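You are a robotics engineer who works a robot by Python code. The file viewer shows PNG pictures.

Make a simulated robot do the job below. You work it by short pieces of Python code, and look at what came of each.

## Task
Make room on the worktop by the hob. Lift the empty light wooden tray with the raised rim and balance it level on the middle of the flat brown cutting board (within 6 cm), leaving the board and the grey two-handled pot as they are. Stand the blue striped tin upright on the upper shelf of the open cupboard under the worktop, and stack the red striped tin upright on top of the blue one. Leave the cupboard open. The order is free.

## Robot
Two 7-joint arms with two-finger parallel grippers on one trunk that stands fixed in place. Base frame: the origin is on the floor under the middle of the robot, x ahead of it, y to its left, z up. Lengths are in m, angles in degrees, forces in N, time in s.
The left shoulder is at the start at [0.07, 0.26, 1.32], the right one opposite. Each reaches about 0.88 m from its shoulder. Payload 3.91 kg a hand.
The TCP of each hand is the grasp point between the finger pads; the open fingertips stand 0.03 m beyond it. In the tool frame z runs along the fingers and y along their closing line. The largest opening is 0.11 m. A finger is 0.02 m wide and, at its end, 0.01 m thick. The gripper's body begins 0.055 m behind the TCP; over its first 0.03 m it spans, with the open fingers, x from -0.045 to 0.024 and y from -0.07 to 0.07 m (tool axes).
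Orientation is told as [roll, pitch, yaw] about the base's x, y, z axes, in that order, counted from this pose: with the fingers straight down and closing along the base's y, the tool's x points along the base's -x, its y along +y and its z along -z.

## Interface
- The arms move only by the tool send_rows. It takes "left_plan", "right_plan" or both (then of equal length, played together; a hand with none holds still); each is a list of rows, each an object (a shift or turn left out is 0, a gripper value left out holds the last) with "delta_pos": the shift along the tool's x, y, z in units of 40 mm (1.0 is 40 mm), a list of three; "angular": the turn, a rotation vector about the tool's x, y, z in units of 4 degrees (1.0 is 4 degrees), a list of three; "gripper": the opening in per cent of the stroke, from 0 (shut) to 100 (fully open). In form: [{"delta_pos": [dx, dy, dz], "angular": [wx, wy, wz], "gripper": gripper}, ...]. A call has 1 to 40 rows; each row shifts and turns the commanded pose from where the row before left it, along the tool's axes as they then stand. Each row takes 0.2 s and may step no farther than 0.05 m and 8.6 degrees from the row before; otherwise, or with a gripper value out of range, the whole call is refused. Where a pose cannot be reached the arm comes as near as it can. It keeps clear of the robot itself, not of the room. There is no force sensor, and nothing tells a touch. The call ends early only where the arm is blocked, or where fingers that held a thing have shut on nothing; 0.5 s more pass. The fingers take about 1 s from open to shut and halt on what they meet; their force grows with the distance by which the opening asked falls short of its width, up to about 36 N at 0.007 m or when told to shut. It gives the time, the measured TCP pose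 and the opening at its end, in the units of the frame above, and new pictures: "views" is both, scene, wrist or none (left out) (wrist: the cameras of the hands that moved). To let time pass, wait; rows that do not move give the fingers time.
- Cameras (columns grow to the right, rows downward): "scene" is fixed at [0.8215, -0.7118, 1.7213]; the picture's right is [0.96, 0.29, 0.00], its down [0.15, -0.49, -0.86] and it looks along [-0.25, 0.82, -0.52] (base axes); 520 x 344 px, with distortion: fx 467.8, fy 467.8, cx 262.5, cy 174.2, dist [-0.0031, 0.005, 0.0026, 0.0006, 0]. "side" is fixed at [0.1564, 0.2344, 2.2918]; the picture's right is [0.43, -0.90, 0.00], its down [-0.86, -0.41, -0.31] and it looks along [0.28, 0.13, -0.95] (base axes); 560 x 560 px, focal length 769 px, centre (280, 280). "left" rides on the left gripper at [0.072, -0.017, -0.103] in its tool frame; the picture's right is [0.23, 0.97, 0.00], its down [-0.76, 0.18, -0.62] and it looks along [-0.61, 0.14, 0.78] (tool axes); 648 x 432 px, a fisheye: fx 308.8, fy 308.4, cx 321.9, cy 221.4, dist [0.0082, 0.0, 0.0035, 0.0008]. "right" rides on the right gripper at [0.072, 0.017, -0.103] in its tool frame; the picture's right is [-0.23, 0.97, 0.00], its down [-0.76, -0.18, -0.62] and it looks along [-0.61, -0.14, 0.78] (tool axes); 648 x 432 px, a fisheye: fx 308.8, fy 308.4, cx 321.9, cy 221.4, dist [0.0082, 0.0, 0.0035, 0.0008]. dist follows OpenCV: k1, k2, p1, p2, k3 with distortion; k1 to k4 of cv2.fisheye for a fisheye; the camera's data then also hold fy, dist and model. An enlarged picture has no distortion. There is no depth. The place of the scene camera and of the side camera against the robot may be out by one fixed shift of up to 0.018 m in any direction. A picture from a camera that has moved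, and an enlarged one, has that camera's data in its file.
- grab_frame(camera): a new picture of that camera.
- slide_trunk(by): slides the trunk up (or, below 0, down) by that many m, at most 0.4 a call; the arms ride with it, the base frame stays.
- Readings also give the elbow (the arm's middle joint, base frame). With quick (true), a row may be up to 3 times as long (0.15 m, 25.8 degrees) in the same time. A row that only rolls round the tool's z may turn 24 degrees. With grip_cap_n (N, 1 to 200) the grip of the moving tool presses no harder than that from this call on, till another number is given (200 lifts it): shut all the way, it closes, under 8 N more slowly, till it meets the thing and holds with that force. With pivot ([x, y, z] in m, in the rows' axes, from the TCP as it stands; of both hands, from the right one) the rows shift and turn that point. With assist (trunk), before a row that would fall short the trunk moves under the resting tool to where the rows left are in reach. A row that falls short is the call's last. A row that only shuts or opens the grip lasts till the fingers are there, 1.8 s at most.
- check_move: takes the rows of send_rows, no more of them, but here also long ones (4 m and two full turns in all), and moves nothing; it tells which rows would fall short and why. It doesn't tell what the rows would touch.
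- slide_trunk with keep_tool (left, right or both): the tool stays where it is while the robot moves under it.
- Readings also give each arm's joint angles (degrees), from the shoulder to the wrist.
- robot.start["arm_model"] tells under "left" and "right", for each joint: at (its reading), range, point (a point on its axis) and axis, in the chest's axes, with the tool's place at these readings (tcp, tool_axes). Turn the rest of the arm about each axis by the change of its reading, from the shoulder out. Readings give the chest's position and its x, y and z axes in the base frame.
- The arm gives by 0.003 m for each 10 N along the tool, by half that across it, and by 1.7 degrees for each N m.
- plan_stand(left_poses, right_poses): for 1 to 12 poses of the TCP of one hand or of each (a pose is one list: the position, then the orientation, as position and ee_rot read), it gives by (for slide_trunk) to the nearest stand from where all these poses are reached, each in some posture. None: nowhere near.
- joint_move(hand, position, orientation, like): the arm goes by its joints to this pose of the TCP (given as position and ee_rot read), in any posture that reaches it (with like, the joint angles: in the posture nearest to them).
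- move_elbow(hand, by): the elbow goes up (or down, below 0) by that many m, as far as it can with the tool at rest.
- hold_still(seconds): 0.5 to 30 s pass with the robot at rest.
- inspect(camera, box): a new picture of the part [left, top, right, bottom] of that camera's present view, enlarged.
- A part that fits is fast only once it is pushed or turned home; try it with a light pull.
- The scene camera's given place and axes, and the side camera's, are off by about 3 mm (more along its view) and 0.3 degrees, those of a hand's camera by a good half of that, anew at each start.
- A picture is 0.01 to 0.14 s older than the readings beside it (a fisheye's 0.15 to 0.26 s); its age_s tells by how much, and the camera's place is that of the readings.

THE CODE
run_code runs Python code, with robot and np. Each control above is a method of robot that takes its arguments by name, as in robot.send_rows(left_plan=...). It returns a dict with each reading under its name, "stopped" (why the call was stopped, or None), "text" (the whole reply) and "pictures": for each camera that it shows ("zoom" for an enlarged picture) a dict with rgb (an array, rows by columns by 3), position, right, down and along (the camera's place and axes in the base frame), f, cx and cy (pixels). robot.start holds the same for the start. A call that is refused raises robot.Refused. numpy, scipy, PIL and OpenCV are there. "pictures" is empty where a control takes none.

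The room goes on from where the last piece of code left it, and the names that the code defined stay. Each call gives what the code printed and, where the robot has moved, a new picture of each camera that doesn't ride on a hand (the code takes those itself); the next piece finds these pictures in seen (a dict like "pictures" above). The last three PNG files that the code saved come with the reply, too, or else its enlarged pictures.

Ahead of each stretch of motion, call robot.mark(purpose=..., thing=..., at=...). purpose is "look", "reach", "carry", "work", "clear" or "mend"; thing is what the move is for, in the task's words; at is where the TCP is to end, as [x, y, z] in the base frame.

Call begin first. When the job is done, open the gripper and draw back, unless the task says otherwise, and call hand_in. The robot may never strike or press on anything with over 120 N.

Request:
begin()

```text
The code runs in /workdir/runs/start0.
time: 0.0
left_position: [0.3251, 0.4627, 1.3167]
left_ee_rot: [0.0, 0.0, 0.0]
left_gripper_width: 0.11
left_joint angles: [5.3, 136.3, 8.3, 124.2, -69.6, 44.6, 134.0]
left_elbow: [0.0776, 0.5187, 1.5972]
right_position: [0.3846, 0.0429, 1.342]
right_ee_rot: [0.0, -0.1, 0.0]
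right_gripper_width: 0.11
right_joint angles: [144.2, -3.8, -102.0, 97.3, -63.7, 51.3, -162.3]
right_elbow: [0.2948, -0.2075, 1.6213]
trunk travel left (down, up): [-0.83, 0.11]
chest position: [0.0006, 0.0006, 1.3194]
chest axes: [[1.0, 0.0, -0.0001], [0.0, 1.0, -0.0002], [0.0001, 0.0002, 1.0]]
at 0 s; pictures: scene, side
```

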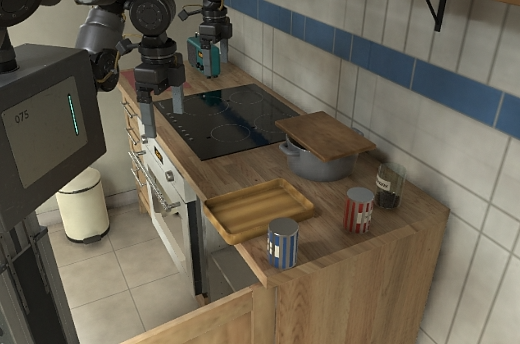

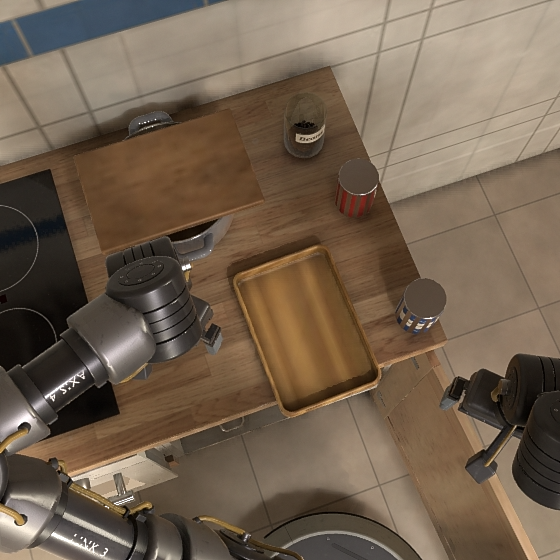

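```python
from PIL import Image
import cv2, json
print(robot.start.keys())
print(robot.start['arm_model'])
for c in ['scene','side','left','right']:
    r=robot.grab_frame(camera=c)
    p=r['pictures'][c]
    print(c,{k:v for k,v in p.items() if k!='rgb'})
    globals()['P0_'+c]=p
    im=Image.fromarray(p['rgb'])
    im=im.resize((im.width*2,im.height*2),Image.LANCZOS)
    im.save(c+'0.png')
print([m for m in dir(robot) if not m.startswith('_')])
```

```text
dict_keys(['stopped', 'text', 'time', 'left_position', 'left_ee_rot', 'left_gripper_width', 'left_joint angles', 'left_elbow', 'right_position', 'right_ee_rot', 'right_gripper_width', 'right_joint angles', 'right_elbow', 'trunk travel left (down, up)', 'chest position', 'chest axes', 'pictures', 'arm_model'])
{'left': {'at': [5.3, 136.32, 8.3, 124.23, -69.63, 44.63, 133.98], 'range': [[-66.0, 170.0], [-23.0, 147.0], [-147.0, 147.0], [2.0, 144.0], [-84.0, 84.0], [-115.0, 115.0], [-172.0, 172.0]], 'point': [[0.0699, 0.1875, 0.0001], [0.0699, 0.2599, 0.0001], [0.0623, 0.3382, 0.0819], [0.0748, 0.5179, 0.2786], [0.2862, 0.4236, 0.243], [0.324, 0.4628, 0.1878], [0.324, 0.4628, 0.1328]], 'axis': [[0.0, -1.0, -0.0002], [0.9957, 0.0, 0.0924], [0.0669, -0.6905, -0.7203], [0.2068, 0.7158, -0.667], [-0.4938, -0.5122, -0.7028], [-0.7199, 0.6941, -0.0001], [-0.0003, -0.0002, 1.0]], 'slides': [False, False, False, False, False, False, False], 'tcp': [0.324, 0.4629, -0.0022], 'tool_axes': [[-1.0, -0.0004, -0.0003], [-0.0004, 1.0, 0.0002], [0.0003, 0.0002, -1.0]]}, 'right': {'at': [144.18, -3.81, -102.05, 97.32, -63.73, 51.27, -162.3], 'range': [[-66.0, 170.0], [-23.0, 147.0], [-147.0, 147.0], [2.0, 144.0], [-84.0, 84.0], [-115.0, 115.0], [-172.0, 172.0]], 'point': [[0.0699, -0.1881, 0.0], [0.0699, -0.2604, 0.0], [0.1361, -0.2529,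 0.0919], [0.2948, -0.2051, 0.3008], [0.3262, 0.0235, 0.2609], [0.3839, 0.0419, 0.2124], [0.3839, 0.0419, 0.1574]], 'axis': [[0.0, -1.0, -0.0002], [0.8109, 0.0001, -0.5851], [0.5838, 0.0663, 0.8092], [-0.8012, 0.2081, 0.561], [0.5958, 0.1902, 0.7803], [-0.3047, 0.9525, 0.0005], [0.0001, 0.0005, -1.0]], 'slides': [False, False, False, False, False, False, False], 'tcp': [0.3839, 0.042, 0.0224], 'tool_axes': [[-1.0, -0.0006, -0.0001], [-0.0006, 1.0, 0.0005], [0.0001, 0.0005, -1.0]]}}
scene {'position': array([ 0.8215, -0.7118,  1.7213]), 'right': array([0.9556, 0.2946, 0.    ]), 'down': array([ 0.1522, -0.4935, -0.8563]), 'along': array([-0.2523,  0.8183, -0.5164]), 'f': 467.8, 'cx': 262.5, 'cy': 174.2, 'fy': 467.8, 'dist': array([-0.0031,  0.005 ,  0.0026,  0.0006,  0.    ]), 'model': 'radial', 'age_s': 0.129}
side {'position': array([0.1564, 0.2344, 2.2918]), 'right': array([ 0.4329, -0.9014,  0.    ]), 'down': array([-0.8573, -0.4117, -0.3089]), 'along': array([ 0.2785,  0.1337, -0.9511]), 'f': 769.3, 'cx': 280.0, 'cy': 280.0, 'age_s': 0.113}
left {'position': array([0.2512, 0.4471, 1.4199]), 'right': array([-2.274e-01,  9.739e-01,  8.000e-04]), 'down': array([0.7614, 0.1772, 0.6235]), 'along': array([ 0.6071,  0.1424, -0.7817]), 'f': 308.8, 'cx': 321.9, 'cy': 221.4, 'fy': 308.4, 'dist': array([0.0082, 0.    , 0.0035, 0.0008]), 'model': 'fisheye', 'age_s': 0.231}
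right {'position': array([0.3119, 0.0593, 1.4451]), 'right': array([2.266e-01, 9.740e-01, 7.000e-04]), 'down': array([ 0.761 , -0.1774,  0.624 ]), 'along': array([ 0.6079, -0.1409, -0.7814]), 'f': 308.8, 'cx': 321.9, 'cy': 221.4, 'fy': 308.4, 'dist': array([0.0082, 0.    , 0.0035, 0.0008]), 'model': 'fisheye', 'age_s': 0.225}
['Refused', 'start']
at 0 s; pictures: side0.png, left0.png, right0.png
```

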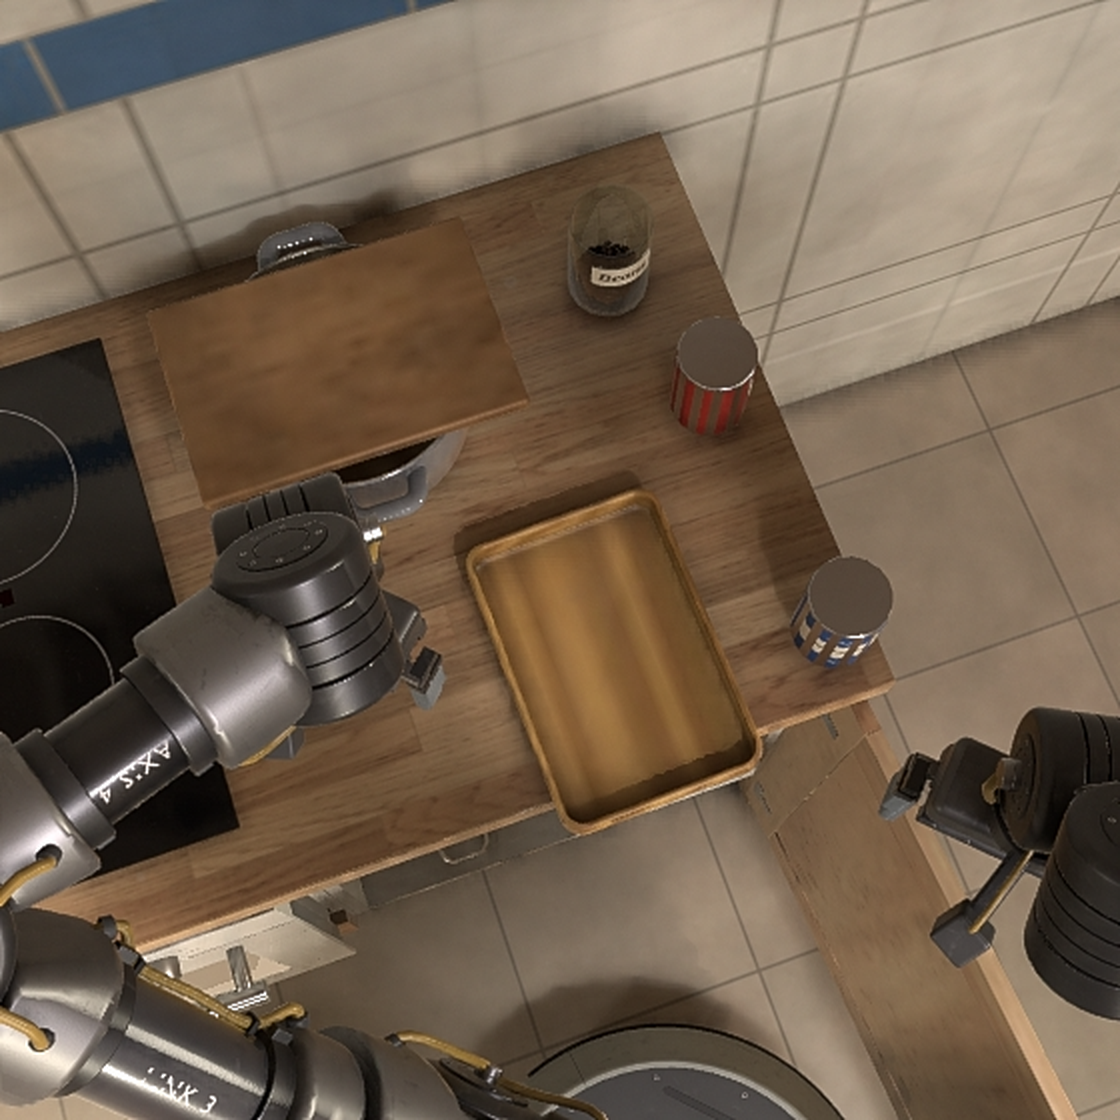

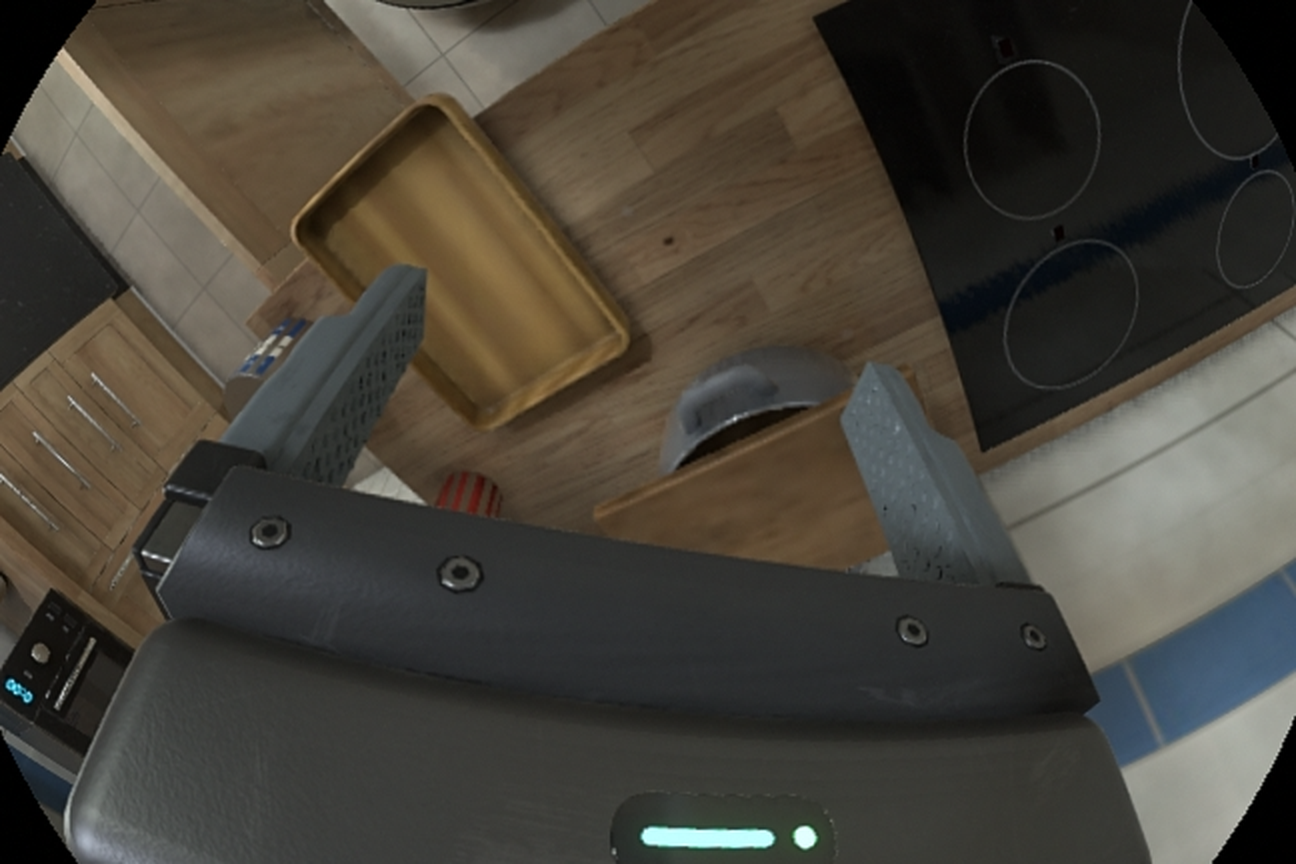

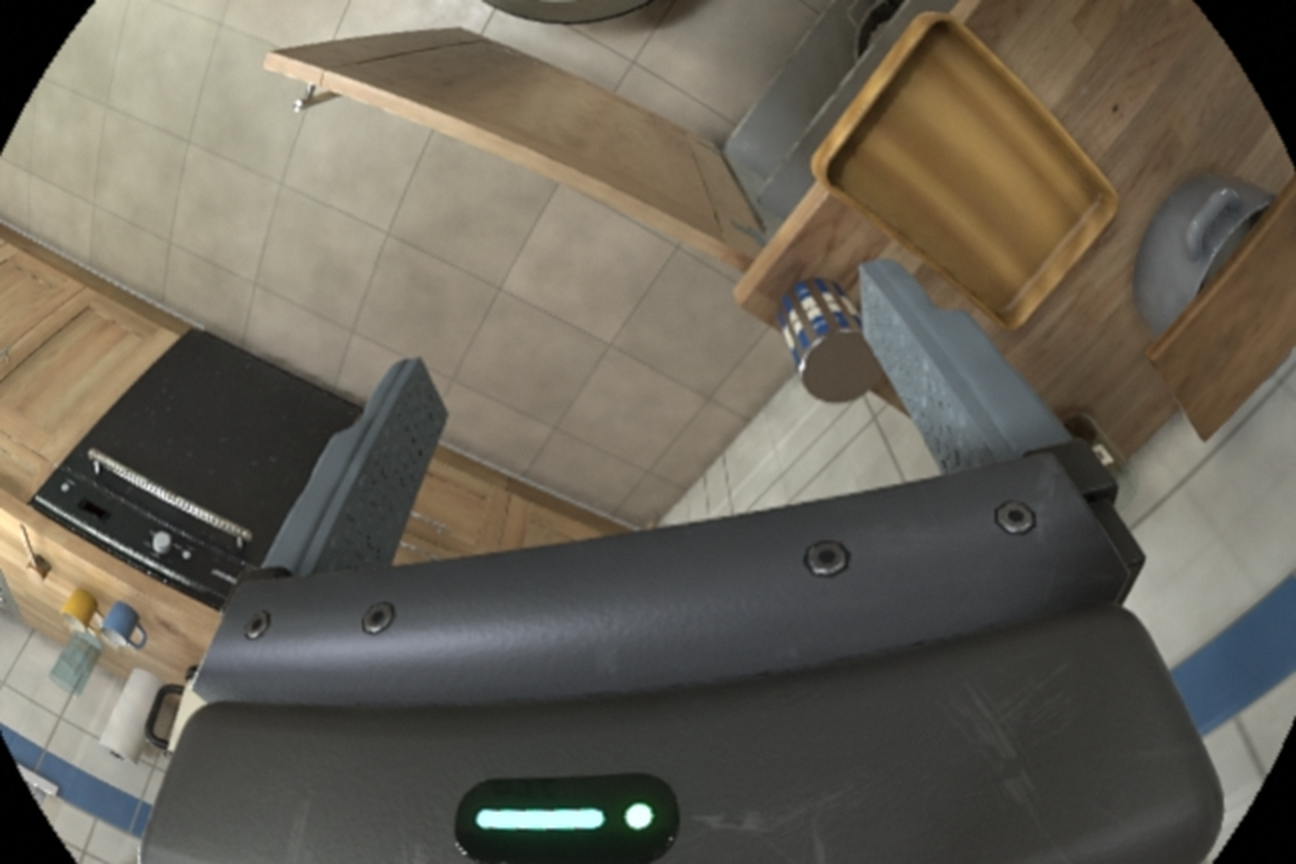

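```python
Z={}
def zoom(cam,box,name):
    r=robot.inspect(camera=cam,box=box)
    p=r['pictures']['zoom']; Z[name]=p
    Image.fromarray(p['rgb']).save(name+'.png')
    print(name,p['rgb'].shape,{k:v for k,v in p.items() if k!='rgb'})
    return p
zoom('scene',[180,150,340,300],'zs1')
zoom('scene',[260,90,420,250],'zs2')
zoom('scene',[100,184,300,344],'zs3')
```

```text
zs1 (347, 520, 3) {'position': array([ 0.8215, -0.7118,  1.7213]), 'right': array([0.9556, 0.2946, 0.    ]), 'down': array([ 0.1522, -0.4935, -0.8563]), 'along': array([-0.2523,  0.8183, -0.5164]), 'f': 1082.1, 'cx': 265.8, 'cy': 56.1, 'age_s': 0.129}
zs2 (347, 520, 3) {'position': array([ 0.8215, -0.7118,  1.7213]), 'right': array([0.9556, 0.2946, 0.    ]), 'down': array([ 0.1522, -0.4935, -0.8563]), 'along': array([-0.2523,  0.8183, -0.5164]), 'f': 1012.9, 'cx': 92.1, 'cy': 182.7, 'age_s': 0.129}
zs3 (347, 520, 3) {'position': array([ 0.8215, -0.7118,  1.7213]), 'right': array([0.9556, 0.2946, 0.    ]), 'down': array([ 0.1522, -0.4935, -0.8563]), 'along': array([-0.2523,  0.8183, -0.5164]), 'f': 1015.5, 'cx': 395.8, 'cy': -21.1, 'age_s': 0.129}
at 0 s; pictures: zs1.png, zs2.png, zs3.png
```

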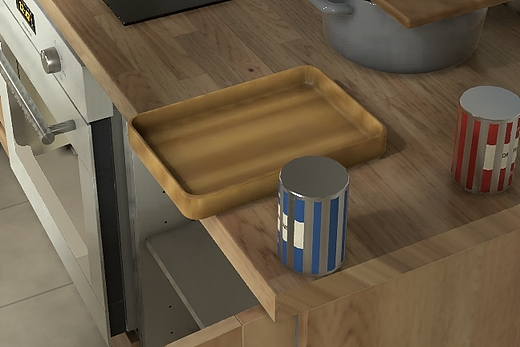

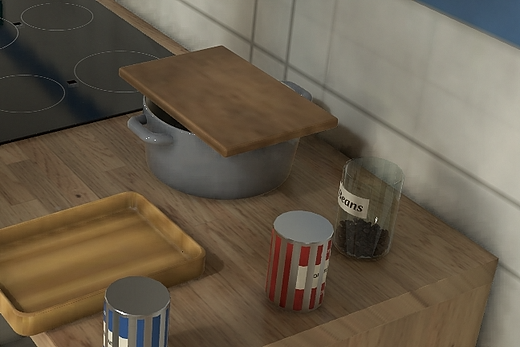

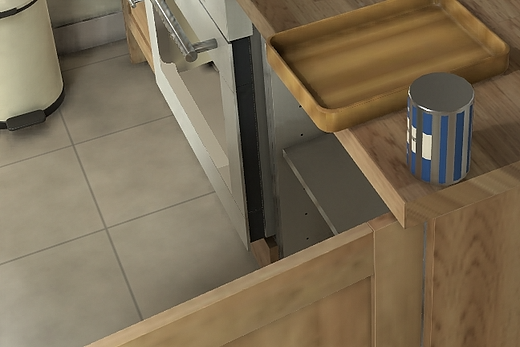

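View /workdir/runs/start0/scene0.png

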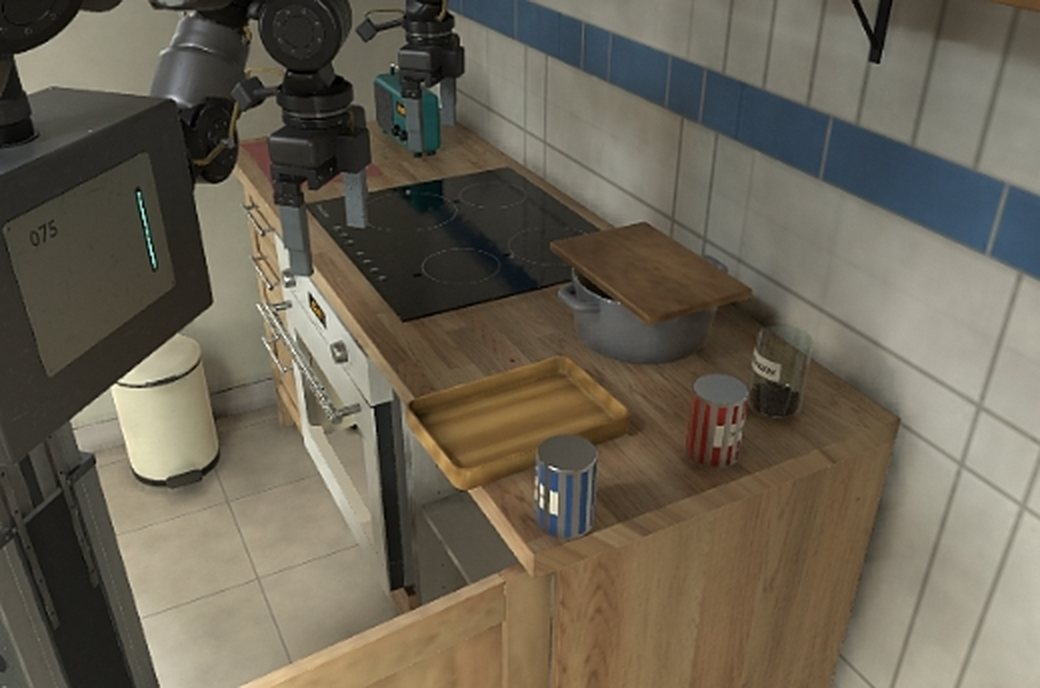

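```python
from scipy.spatial.transform import Rotation as Rot
from scipy.optimize import least_squares
def Kof(p): return np.array([[p['f'],0,p['cx']],[0,p.get('fy',p['f']),p['cy']],[0,0,1.]])
def Rof(p):
    M=np.array([p['right'],p['down'],p['along']],float)
    U,S,Vt=np.linalg.svd(M); return U@Vt
def ray(p,uv):
    uv=np.array(uv,float).reshape(1,1,2); K=Kof(p); m=p.get('model')
    if m=='fisheye':
        x=(uv[0,0]-K[:2,2])/np.diag(K)[:2]; td=np.linalg.norm(x); th=td; k=p['dist']
        for _ in range(20): th=td/(1+k[0]*th**2+k[1]*th**4+k[2]*th**6+k[3]*th**8)
        d=np.r_[np.sin(th)*x/max(td,1e-9),np.cos(th)]
    elif m=='radial':
        x=cv2.undistortPoints(uv,K,np.array(p['dist']))[0,0]; d=np.r_[x,1]
    else:
        d=np.r_[(uv[0,0]-K[:2,2])/np.diag(K)[:2],1]
    d=Rof(p).T@d
    return np.array(p['position'],float),d/np.linalg.norm(d)
def proj(p,X):
    X=np.atleast_2d(np.array(X,float)); c=(X-p['position'])@Rof(p).T; K=Kof(p); m=p.get('model')
    if m=='fisheye':
        r=np.linalg.norm(c[:,:2],axis=1); th=np.arctan2(r,c[:,2]); k=p['dist']
        td=th*(1+k[0]*th**2+k[1]*th**4+k[2]*th**6+k[3]*th**8)
        o=c[:,:2]/np.maximum(r,1e-9)[:,None]*td[:,None]*np.diag(K)[:2]+K[:2,2]
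    elif m=='radial':
        o=cv2.projectPoints(c.reshape(-1,1,3),np.zeros(3),np.zeros(3),K,np.array(p['dist']))[0][:,0]
    else: o=c[:,:2]/c[:,2:]*np.diag(K)[:2]+K[:2,2]
    return o
def onz(p,uv,z):
    o,d=ray(p,uv); return o+d*(z-o[2])/d[2]
def tri(obs):
    A=np.zeros((3,3));b=np.zeros(3)
    for p,uv in obs:
        o,d=ray(p,uv); M=np.eye(3)-np.outer(d,d); A+=M;b+=M@o
    X=np.linalg.solve(A,b)
    return X,[np.round(proj(p,X)[0]-np.array(uv),1) for p,uv in obs]
np.set_printoptions(precision=4,suppress=True,linewidth=160)
h=lambda a,b:(a/2,b/2)
S,D,L,Rr=P0_scene,P0_side,P0_left,P0_right
pts={
'corner_front':[(S,h(535,553)),(D,h(893,679)),(Rr,h(742,306)),(L,h(247,323))],
'corner_back':[(S,h(899,417)),(D,h(659,132))],
'hob_fr':[(S,h(404,321)),(D,h(238,827)),(L,h(813,19))],
'board_fr':[(S,h(651,319)),(D,h(528,398)),(L,h(595,514)),(Rr,h(1152,358))],
'board_br':[(S,h(751,289)),(D,h(460,219)),(Rr,h(1206,441))],
'board_bl':[(S,h(645,221)),(D,h(148,313))],
'board_fl':[(S,h(551,242)),(D,h(205,501))],
'blue_top':[(S,h(567,454)),(D,h(849,597)),(Rr,h(839,366))],
'red_top':[(S,h(721,389)),(D,h(716,353))],
}
for k,o in pts.items(): print(k,*tri(o))
zoom('side',[220,230,400,430],'zd1')
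zoom('side',[310,140,470,360],'zd2')
zoom('right',[330,0,520,170],'zr1')
```

```text
corner_front [0.5837 0.0995 0.917 ] [array([-0.1,  1.4]), array([0.9, 2.7]), array([3.7, 0.2]), array([-0.8,  1.3])]
corner_back [1.0176 0.5352 0.9207] [array([ 0.6, -0.3]), array([-0.1,  1. ])]
hob_fr [0.209  0.5707 0.9289] [array([ 0.4, -0.1]), array([1.9, 1.2]), array([2.2, 0.2])]
board_fr [0.6434 0.4973 1.0364] [array([-0.3,  2.1]), array([1.2, 3.2]), array([1.6, 2.8]), array([2.5, 1.3])]
board_br [0.7776 0.6337 1.0416] [array([0.3, 1.4]), array([0.5, 1.6]), array([2.3, 1.2])]
board_bl [0.5692 0.842  1.0493] [array([ 0.2, -0.1]), array([-0. ,  0.5])]
board_fl [0.4336 0.7058 1.0498] [array([ 0.7, -0.3]), array([-0. ,  1.5])]
blue_top [0.6032 0.1679 1.0217] [array([-0.2,  1.5]), array([2.8, 2.8]), array([5.4, 1.3])]
red_top [0.765  0.3701 1.0247] [array([ 0.4, -0.2]), array([-0.1,  0.6])]
zd1 (560, 560, 3) {'position': array([0.1564, 0.2344, 2.2918]), 'right': array([ 0.4329, -0.9014,  0.    ]), 'down': array([-0.8573, -0.4117, -0.3089]), 'along': array([ 0.2785,  0.1337, -0.9511]), 'f': 2154.0, 'cx': 196.0, 'cy': 140.0, 'age_s': 0.113}
zd2 (560, 560, 3) {'position': array([0.1564, 0.2344, 2.2918]), 'right': array([ 0.4329, -0.9014,  0.    ]), 'down': array([-0.8573, -0.4117, -0.3089]), 'along': array([ 0.2785,  0.1337, -0.9511]), 'f': 1958.2, 'cx': 0.0, 'cy': 356.4, 'age_s': 0.113}
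zr1 (648, 648, 3) {'position': array([0.3119, 0.0593, 1.4451]), 'right': array([0.2266, 0.974 , 0.0007]), 'down': array([ 0.761 , -0.1774,  0.624 ]), 'along': array([ 0.6079, -0.1409, -0.7814]), 'f': 711.7, 'cx': -18.9, 'cy': 756.7, 'age_s': 0.225}
at 0 s; pictures: zd1.png, zd2.png, zr1.png
```

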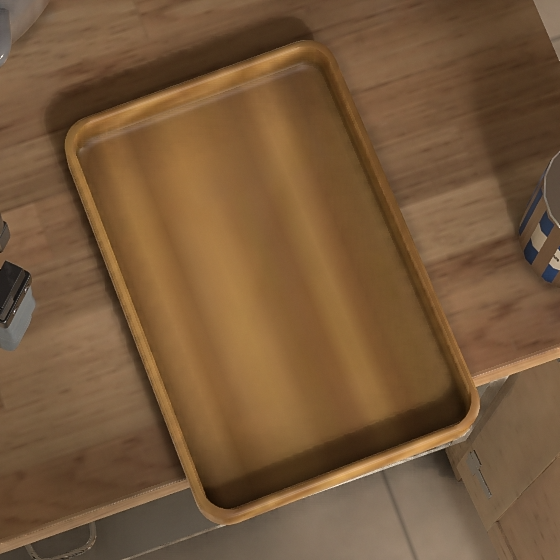

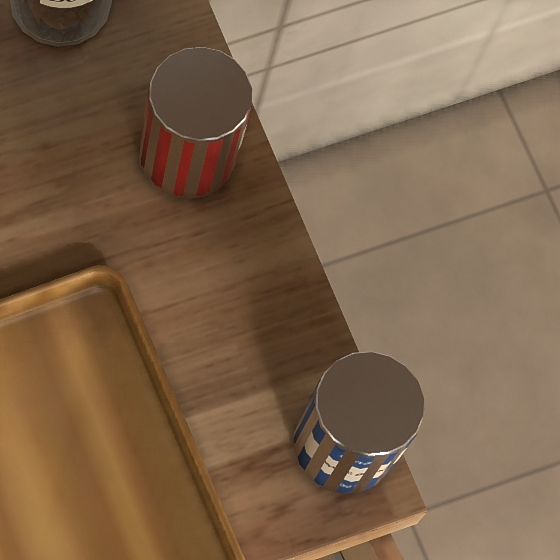

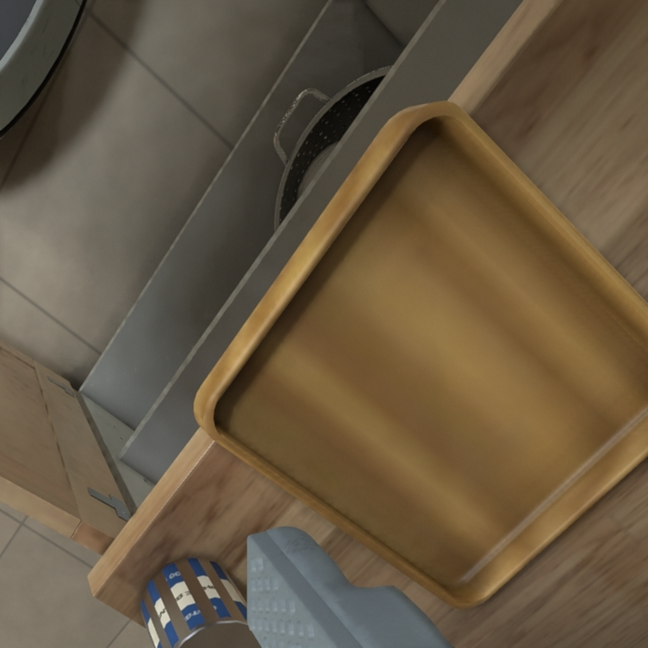

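```python
s2=np.sqrt(.5)
RW=np.array([[s2,-s2,0],[s2,s2,0],[0,0,1]])  # columns: a,b,z in base
W2B=lambda w: np.array(w,float)@RW.T
B2W=lambda x: np.array(x,float)@RW
def ortho(p,z,a0=0.35,a1=1.15,b0=-0.45,b1=0.55,res=0.001):
    aa=np.arange(a1,a0,-res); bb=np.arange(b1,b0,-res)
    A,B=np.meshgrid(aa,bb,indexing='ij')
    X=W2B(np.stack([A.ravel(),B.ravel(),np.full(A.size,z)],1))
    uv=proj(p,X).astype(np.float32)-0.5
    return cv2.remap(p['rgb'],uv[:,0].reshape(A.shape),uv[:,1].reshape(A.shape),cv2.INTER_CUBIC)
def grid(im,a1,b1,res,step=0.1):
    im=im.copy();H,Wd=im.shape[:2]
    for a in np.arange(np.ceil((a1-H*res)/step)*step,a1,step):
        y=int(round((a1-a)/res)); cv2.line(im,(0,y),(Wd,y),(0,255,0),1); cv2.putText(im,'%.2f'%a,(2,y-2),0,0.4,(255,255,0),1)
    for b in np.arange(np.ceil((b1-Wd*res)/step)*step,b1,step):
        x=int(round((b1-b)/res)); cv2.line(im,(x,0),(x,H),(0,255,0),1); cv2.putText(im,'%.2f'%b,(x+2,12),0,0.4,(255,255,0),1)
    return im
for n,p in [('oS',S),('oD',D),('oL',L)]:
    Image.fromarray(grid(ortho(p,0.92),1.15,0.55,0.001)).save(n+'.png')
```

```text
at 0 s; pictures: oS.png, oD.png, oL.png
```

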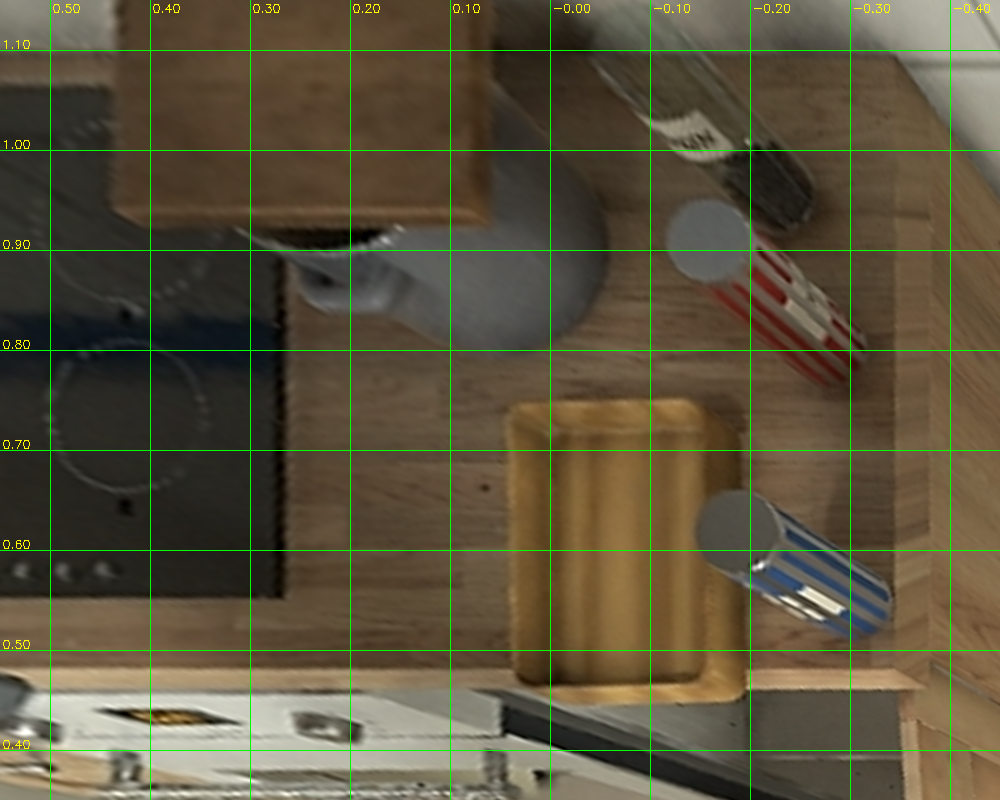

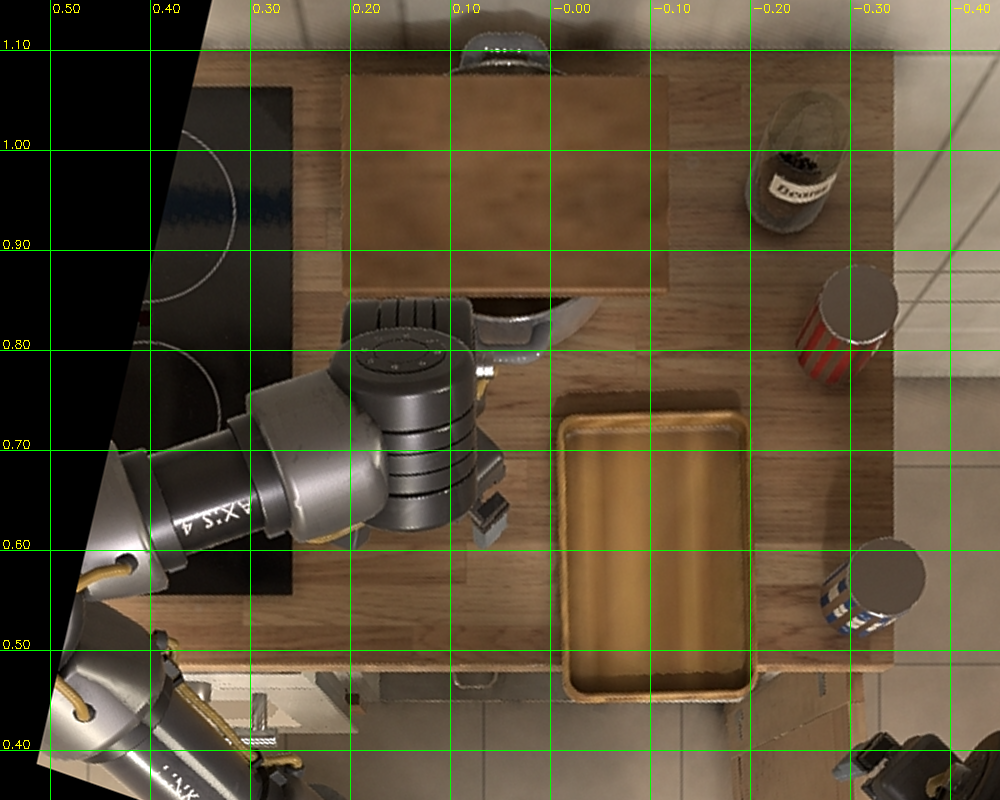

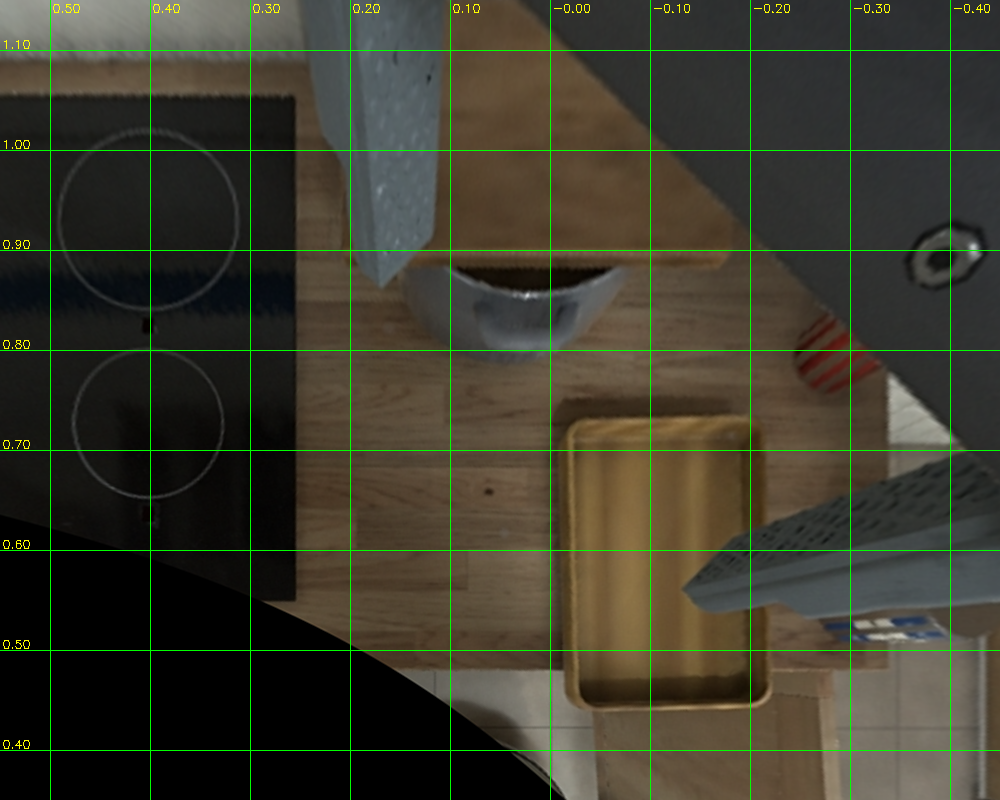

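```python
Image.fromarray(grid(ortho(Rr,0.92),1.15,0.55,0.001)).save('oR.png')
R0=np.diag([-1.,1,-1])
def Rtool(rpy): return Rot.from_euler('xyz',rpy,degrees=True).as_matrix()@R0
def rpy_of(R): return Rot.from_matrix(R@R0.T).as_euler('xyz',degrees=True)
st=robot.start
def tips(hand,st):
    R=Rtool(st[hand+'_ee_rot']);p=np.array(st[hand+'_position']);w=st[hand+'_gripper_width']/2
    return np.array([p+R@np.array([x,s*y,0.03]) for s in (-1,1) for y in (w,w+0.01) for x in (-0.01,0.01)])
def draw(p,X,name,sc=2,col=(0,255,0),lines=()):
    im=cv2.resize(p['rgb'],None,fx=sc,fy=sc,interpolation=cv2.INTER_CUBIC)
    if len(X):
        for u in proj(p,X): 
            if np.all(np.abs(u)<1e4): cv2.circle(im,(int(round(u[0]*sc)),int(round(u[1]*sc))),2,col,-1)
    for ln in lines:
        u=proj(p,ln)*sc
        cv2.polylines(im,[np.round(np.clip(u,-1e4,1e4)*8).astype(np.int32)],False,col,1,cv2.LINE_AA,3)
    Image.fromarray(im).save(name+'.png')
T=np.r_[tips('left',st),tips('right',st)]
p=robot.inspect(camera='scene',box=[120,30,260,150])['pictures']['zoom'];draw(p,T,'t1')
p=robot.inspect(camera='side',box=[120,280,480,480])['pictures']['zoom'];draw(p,T,'t2')
```

```text
at 0 s; pictures: oR.png, t1.png, t2.png
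```

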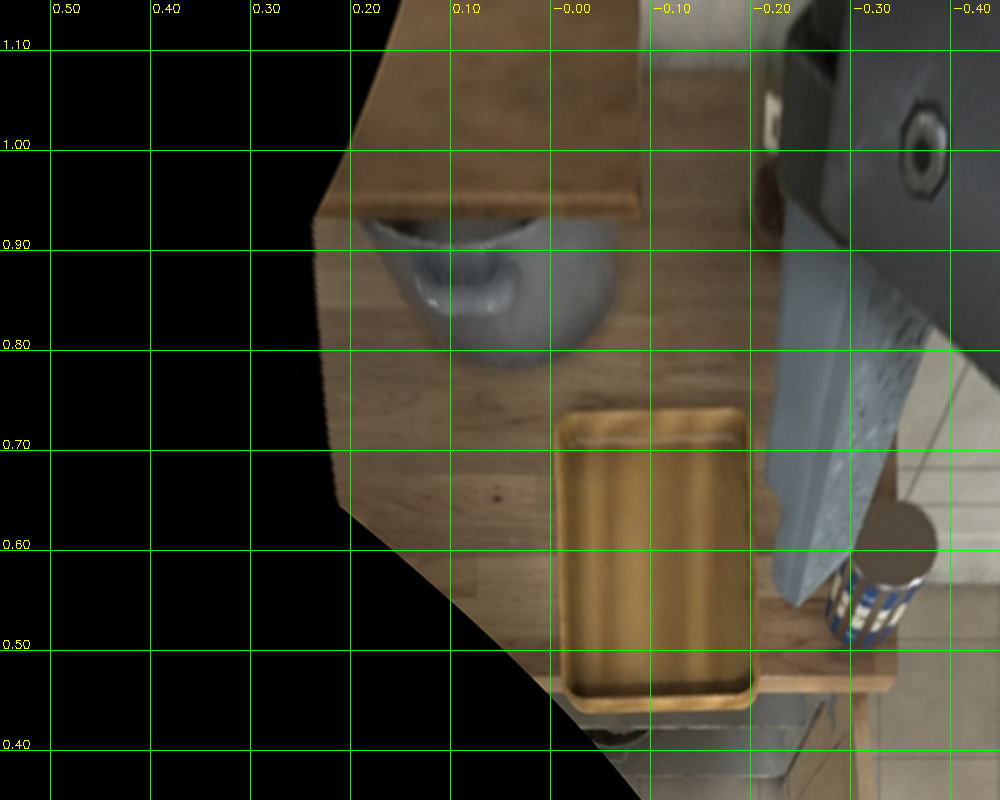

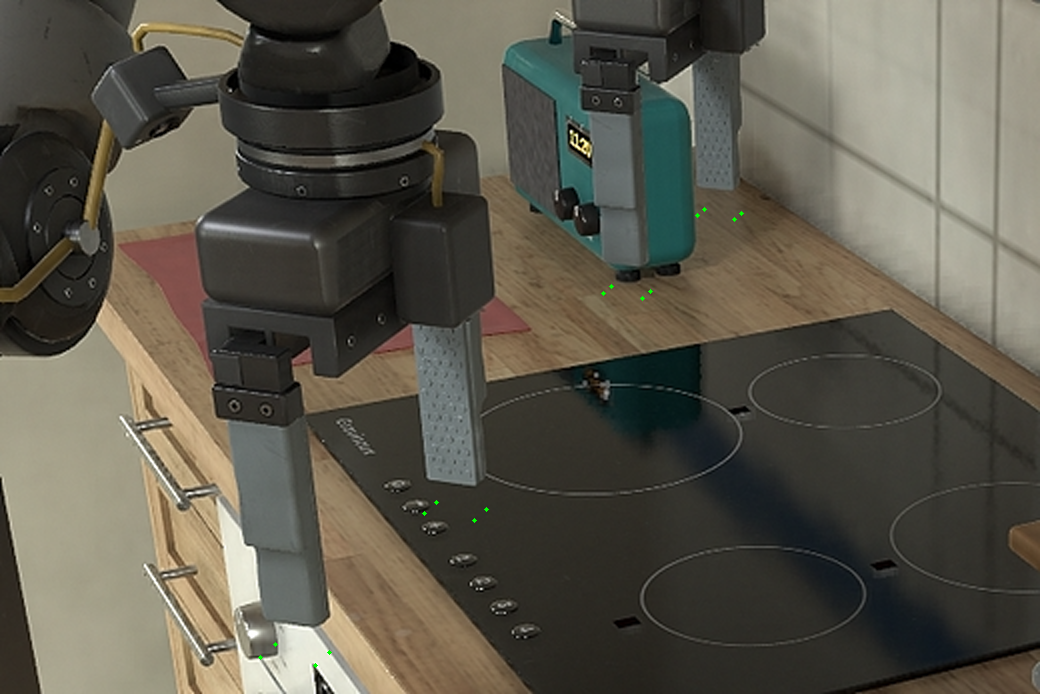

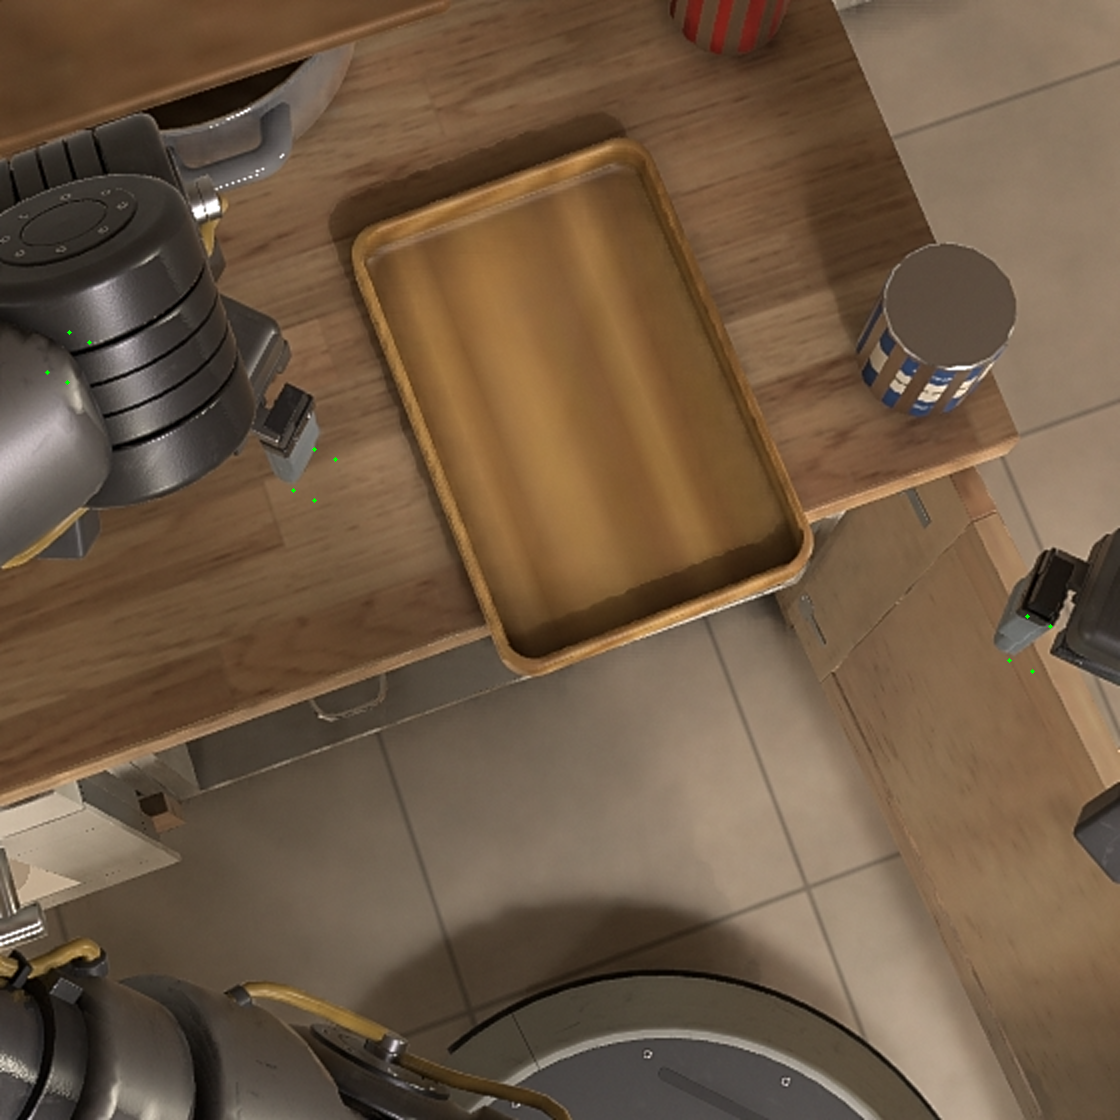

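```python
Zt1=robot.inspect(camera='scene',box=[120,30,260,150])['pictures']['zoom']
Zt2=robot.inspect(camera='side',box=[120,280,480,480])['pictures']['zoom']
draw(L,tips('left',st),'t1');draw(Rr,tips('right',st),'t2')
```

```text
at 0 s; pictures: t1.png, t2.png
```

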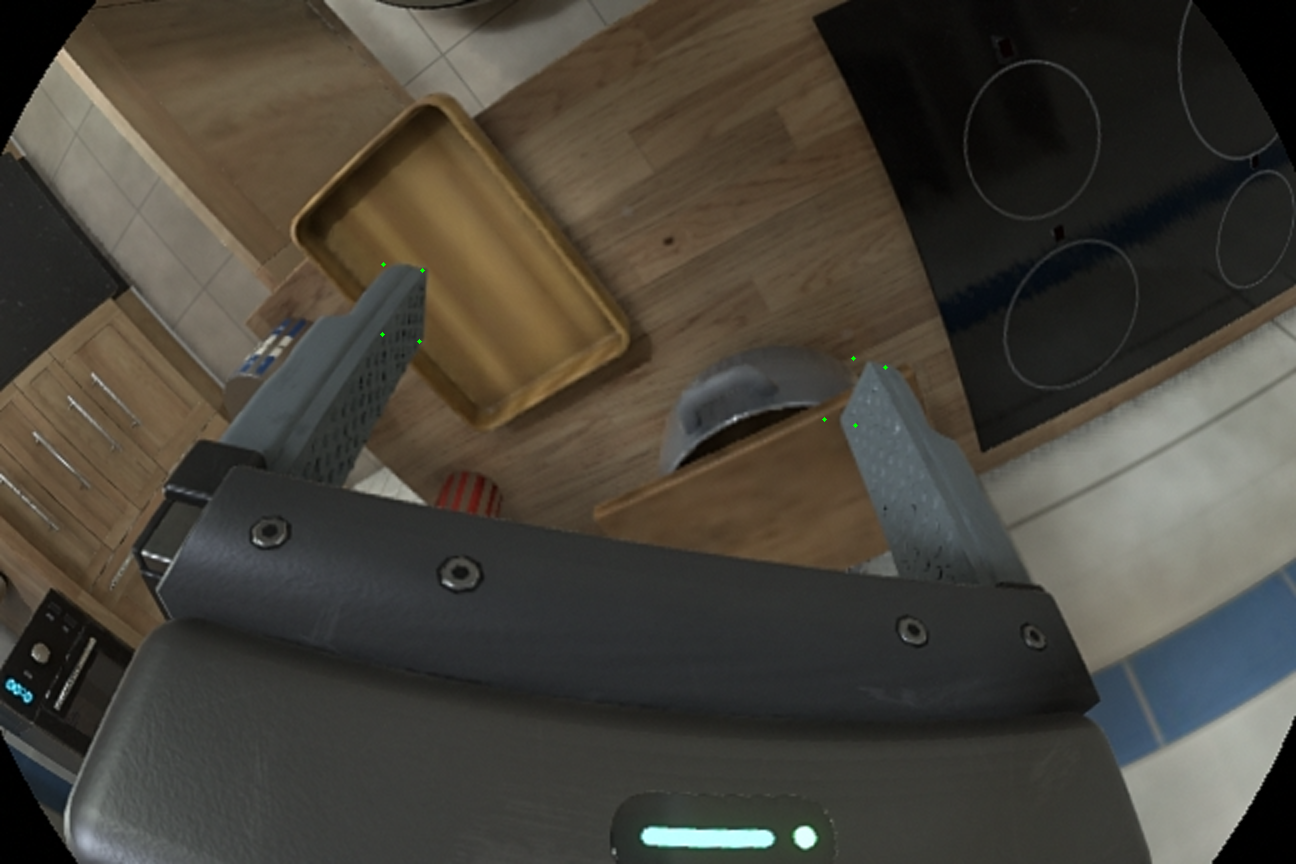

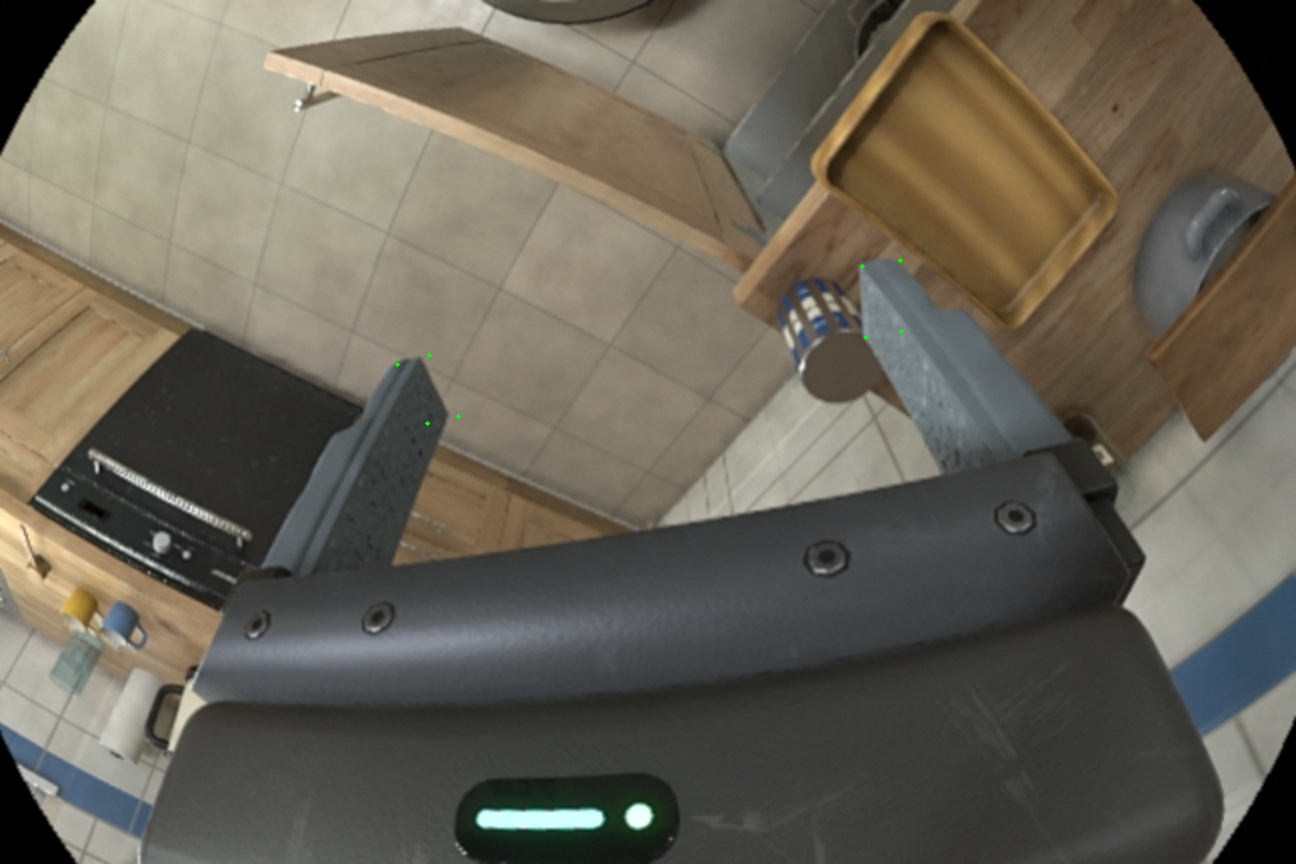

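```python
cams={'S':S,'D':D,'L':L,'R':Rr}
def o2p(c,xy,z=0.92): return proj(cams[c],W2B([1.15-xy[1]*0.001,0.55-xy[0]*0.001,z]))[0]
F={'knot':dict(S=(485,487),L=(488,491),R=(497,498)),
'hobf':dict(S=(281,598),D=(293,595),L=(296,600)),
'hobb':dict(D=(293,87),L=(296,96)),
'cf':dict(S=(895,669),D=(893,663),L=(888,668),R=(898,675)),
'cb':dict(S=(896,55),D=(893,50)),
'plank':dict(D=(467,584),L=(466,589),R=(477,597)),
'bfr':dict(S=(477,208),D=(668,287),L=(732,251),R=(640,190)),
'blue':dict(S=(739,531),D=(886,576),R=(896,541)),
'red':dict(S=(708,240),D=(859,304))}
obs=[(k,c,o2p(c,xy)) for k,v in F.items() for c,xy in v.items()]
keys=list(F)
X0=np.array([tri([(cams[c],uv) for kk,c,uv in obs if kk==k])[0] for k in keys])
def adj(p,d):
    q=dict(p);Rm=Rot.from_rotvec(d[3:]).as_matrix()
    q['position']=p['position']+d[:3]
    for k in('right','down','along'): q[k]=Rm@p[k]
    return q
def tp(hand,x,y,z): return np.array(st[hand+'_position'])+Rtool(st[hand+'_ee_rot'])@np.array([x,y,z])
tipobs=[('S',Zt1,tp('right',0,0.055,0.027),h(452,484)),('S',Zt1,tp('right',0,-0.063,0.027),h(291,623)),
('S',Zt1,tp('left',0,0.055,0.027),h(715,189)),('S',Zt1,tp('left',0,-0.063,0.027),h(622,264)),
('D',Zt2,tp('left',0.01,-0.062,0.027),h(294,484)),('D',Zt2,tp('right',0.01,0.055,0.027),h(1011,655))]
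def unpack(x):
    sh=x[:3];d={c:x[3+6*i:9+6*i].copy() for i,c in enumerate('SDLR')}
    d['S'][:3]+=sh;d['D'][:3]+=sh
    return d,x[27:].reshape(-1,3)
def res(x):
    d,X=unpack(x);r=[x[:3]/0.012]
    for i,c in enumerate('SDLR'):
        k=1 if i<2 else 0.55
        r+= [x[3+6*i:6+6*i]/(0.0025*k),x[6+6*i:9+6*i]/np.radians(0.22*k)]
    for k,c,uv in obs: r.append((proj(adj(cams[c],d[c]),X[keys.index(k)])[0]-uv)/0.6)
    for c,p,P,uv in tipobs: r.append((proj(adj(p,d[c]),P)[0]-uv)/2.5)
    zs=[X[keys.index(k)][2] for k in('knot','cf','cb','plank')]+[X[keys.index(k)][2]-0.004 for k in('hobf','hobb')]
    r.append((zs-np.mean(zs))/0.001)
    return np.concatenate(r)
sol=least_squares(res,np.r_[np.zeros(27),X0.ravel()],x_scale=0.01)
CD,X=unpack(sol.x);print(sol.cost,sol.x[:3])
for c in CD: print(c,CD[c][:3],np.degrees(CD[c][3:]))
for k,x in zip(keys,X): print(k,B2W(x))
Sc,Dc,Lc,Rc=[adj(cams[c],CD[c]) for c in 'SDLR']
```

```text
8.891296424066919 [ 0.     -0.0087  0.0019]
S [ 0.0006 -0.0084  0.    ] [-0.2549 -0.2582 -0.0667]
D [-0.0006 -0.0093  0.0038] [ 0.0418  0.1082 -0.0642]
L [ 0.     -0.0008  0.0003] [-0.0779 -0.0117  0.0311]
R [ 0.0001  0.0007 -0.0003] [ 0.0412  0.0306 -0.0238]
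knot [0.662  0.0591 0.9078]
hobf [0.5495 0.2549 0.9118]
hobb [1.0619 0.2545 0.9117]
cf [ 0.4805 -0.351   0.908 ]
cb [ 1.1002 -0.3517  0.9078]
plank [0.5614 0.0804 0.9073]
bfr [ 0.8075 -0.1094  1.0338]
blue [ 0.5454 -0.3139  1.0168]
red [ 0.7984 -0.2883  1.0176]
at 0 s; pictures: none, as the robot has not moved
```

```python
def mosaic(ps,z,box,res,name,step=0.05,cols=2):
    ims=[grid(ortho(p,z,*box,res=res),box[1],box[3],res,step) for p in ps]
    while len(ims)%cols: ims.append(np.zeros_like(ims[0]))
    Image.fromarray(np.vstack([np.hstack(ims[i:i+cols]) for i in range(0,len(ims),cols)])).save(name+'.png')
def zc(cam,box,name=None):
    p=robot.inspect(camera=cam,box=box)['pictures']['zoom']
    if cam in('scene','side'): p=adj(p,CD['S' if cam=='scene' else 'D'])
    if name: Z[name]=p
    return p
zS=zc('scene',[190,165,330,255]);zD=zc('side',[220,230,400,430]);zL=zc('left',[130,30,330,230]);zR=zc('right',[390,0,570,175])
mosaic([zS,zD,zL,zR],0.945,(0.42,0.75,-0.26,0.05),0.0006,'m1')
p=zc('right',[340,0,500,140],'rc');draw(p,[],'m2')
p=zc('scene',[180,200,290,320],'sc');draw(p,[],'m3')
```

```text
at 0 s; pictures: m1.png, m2.png, m3.png
```

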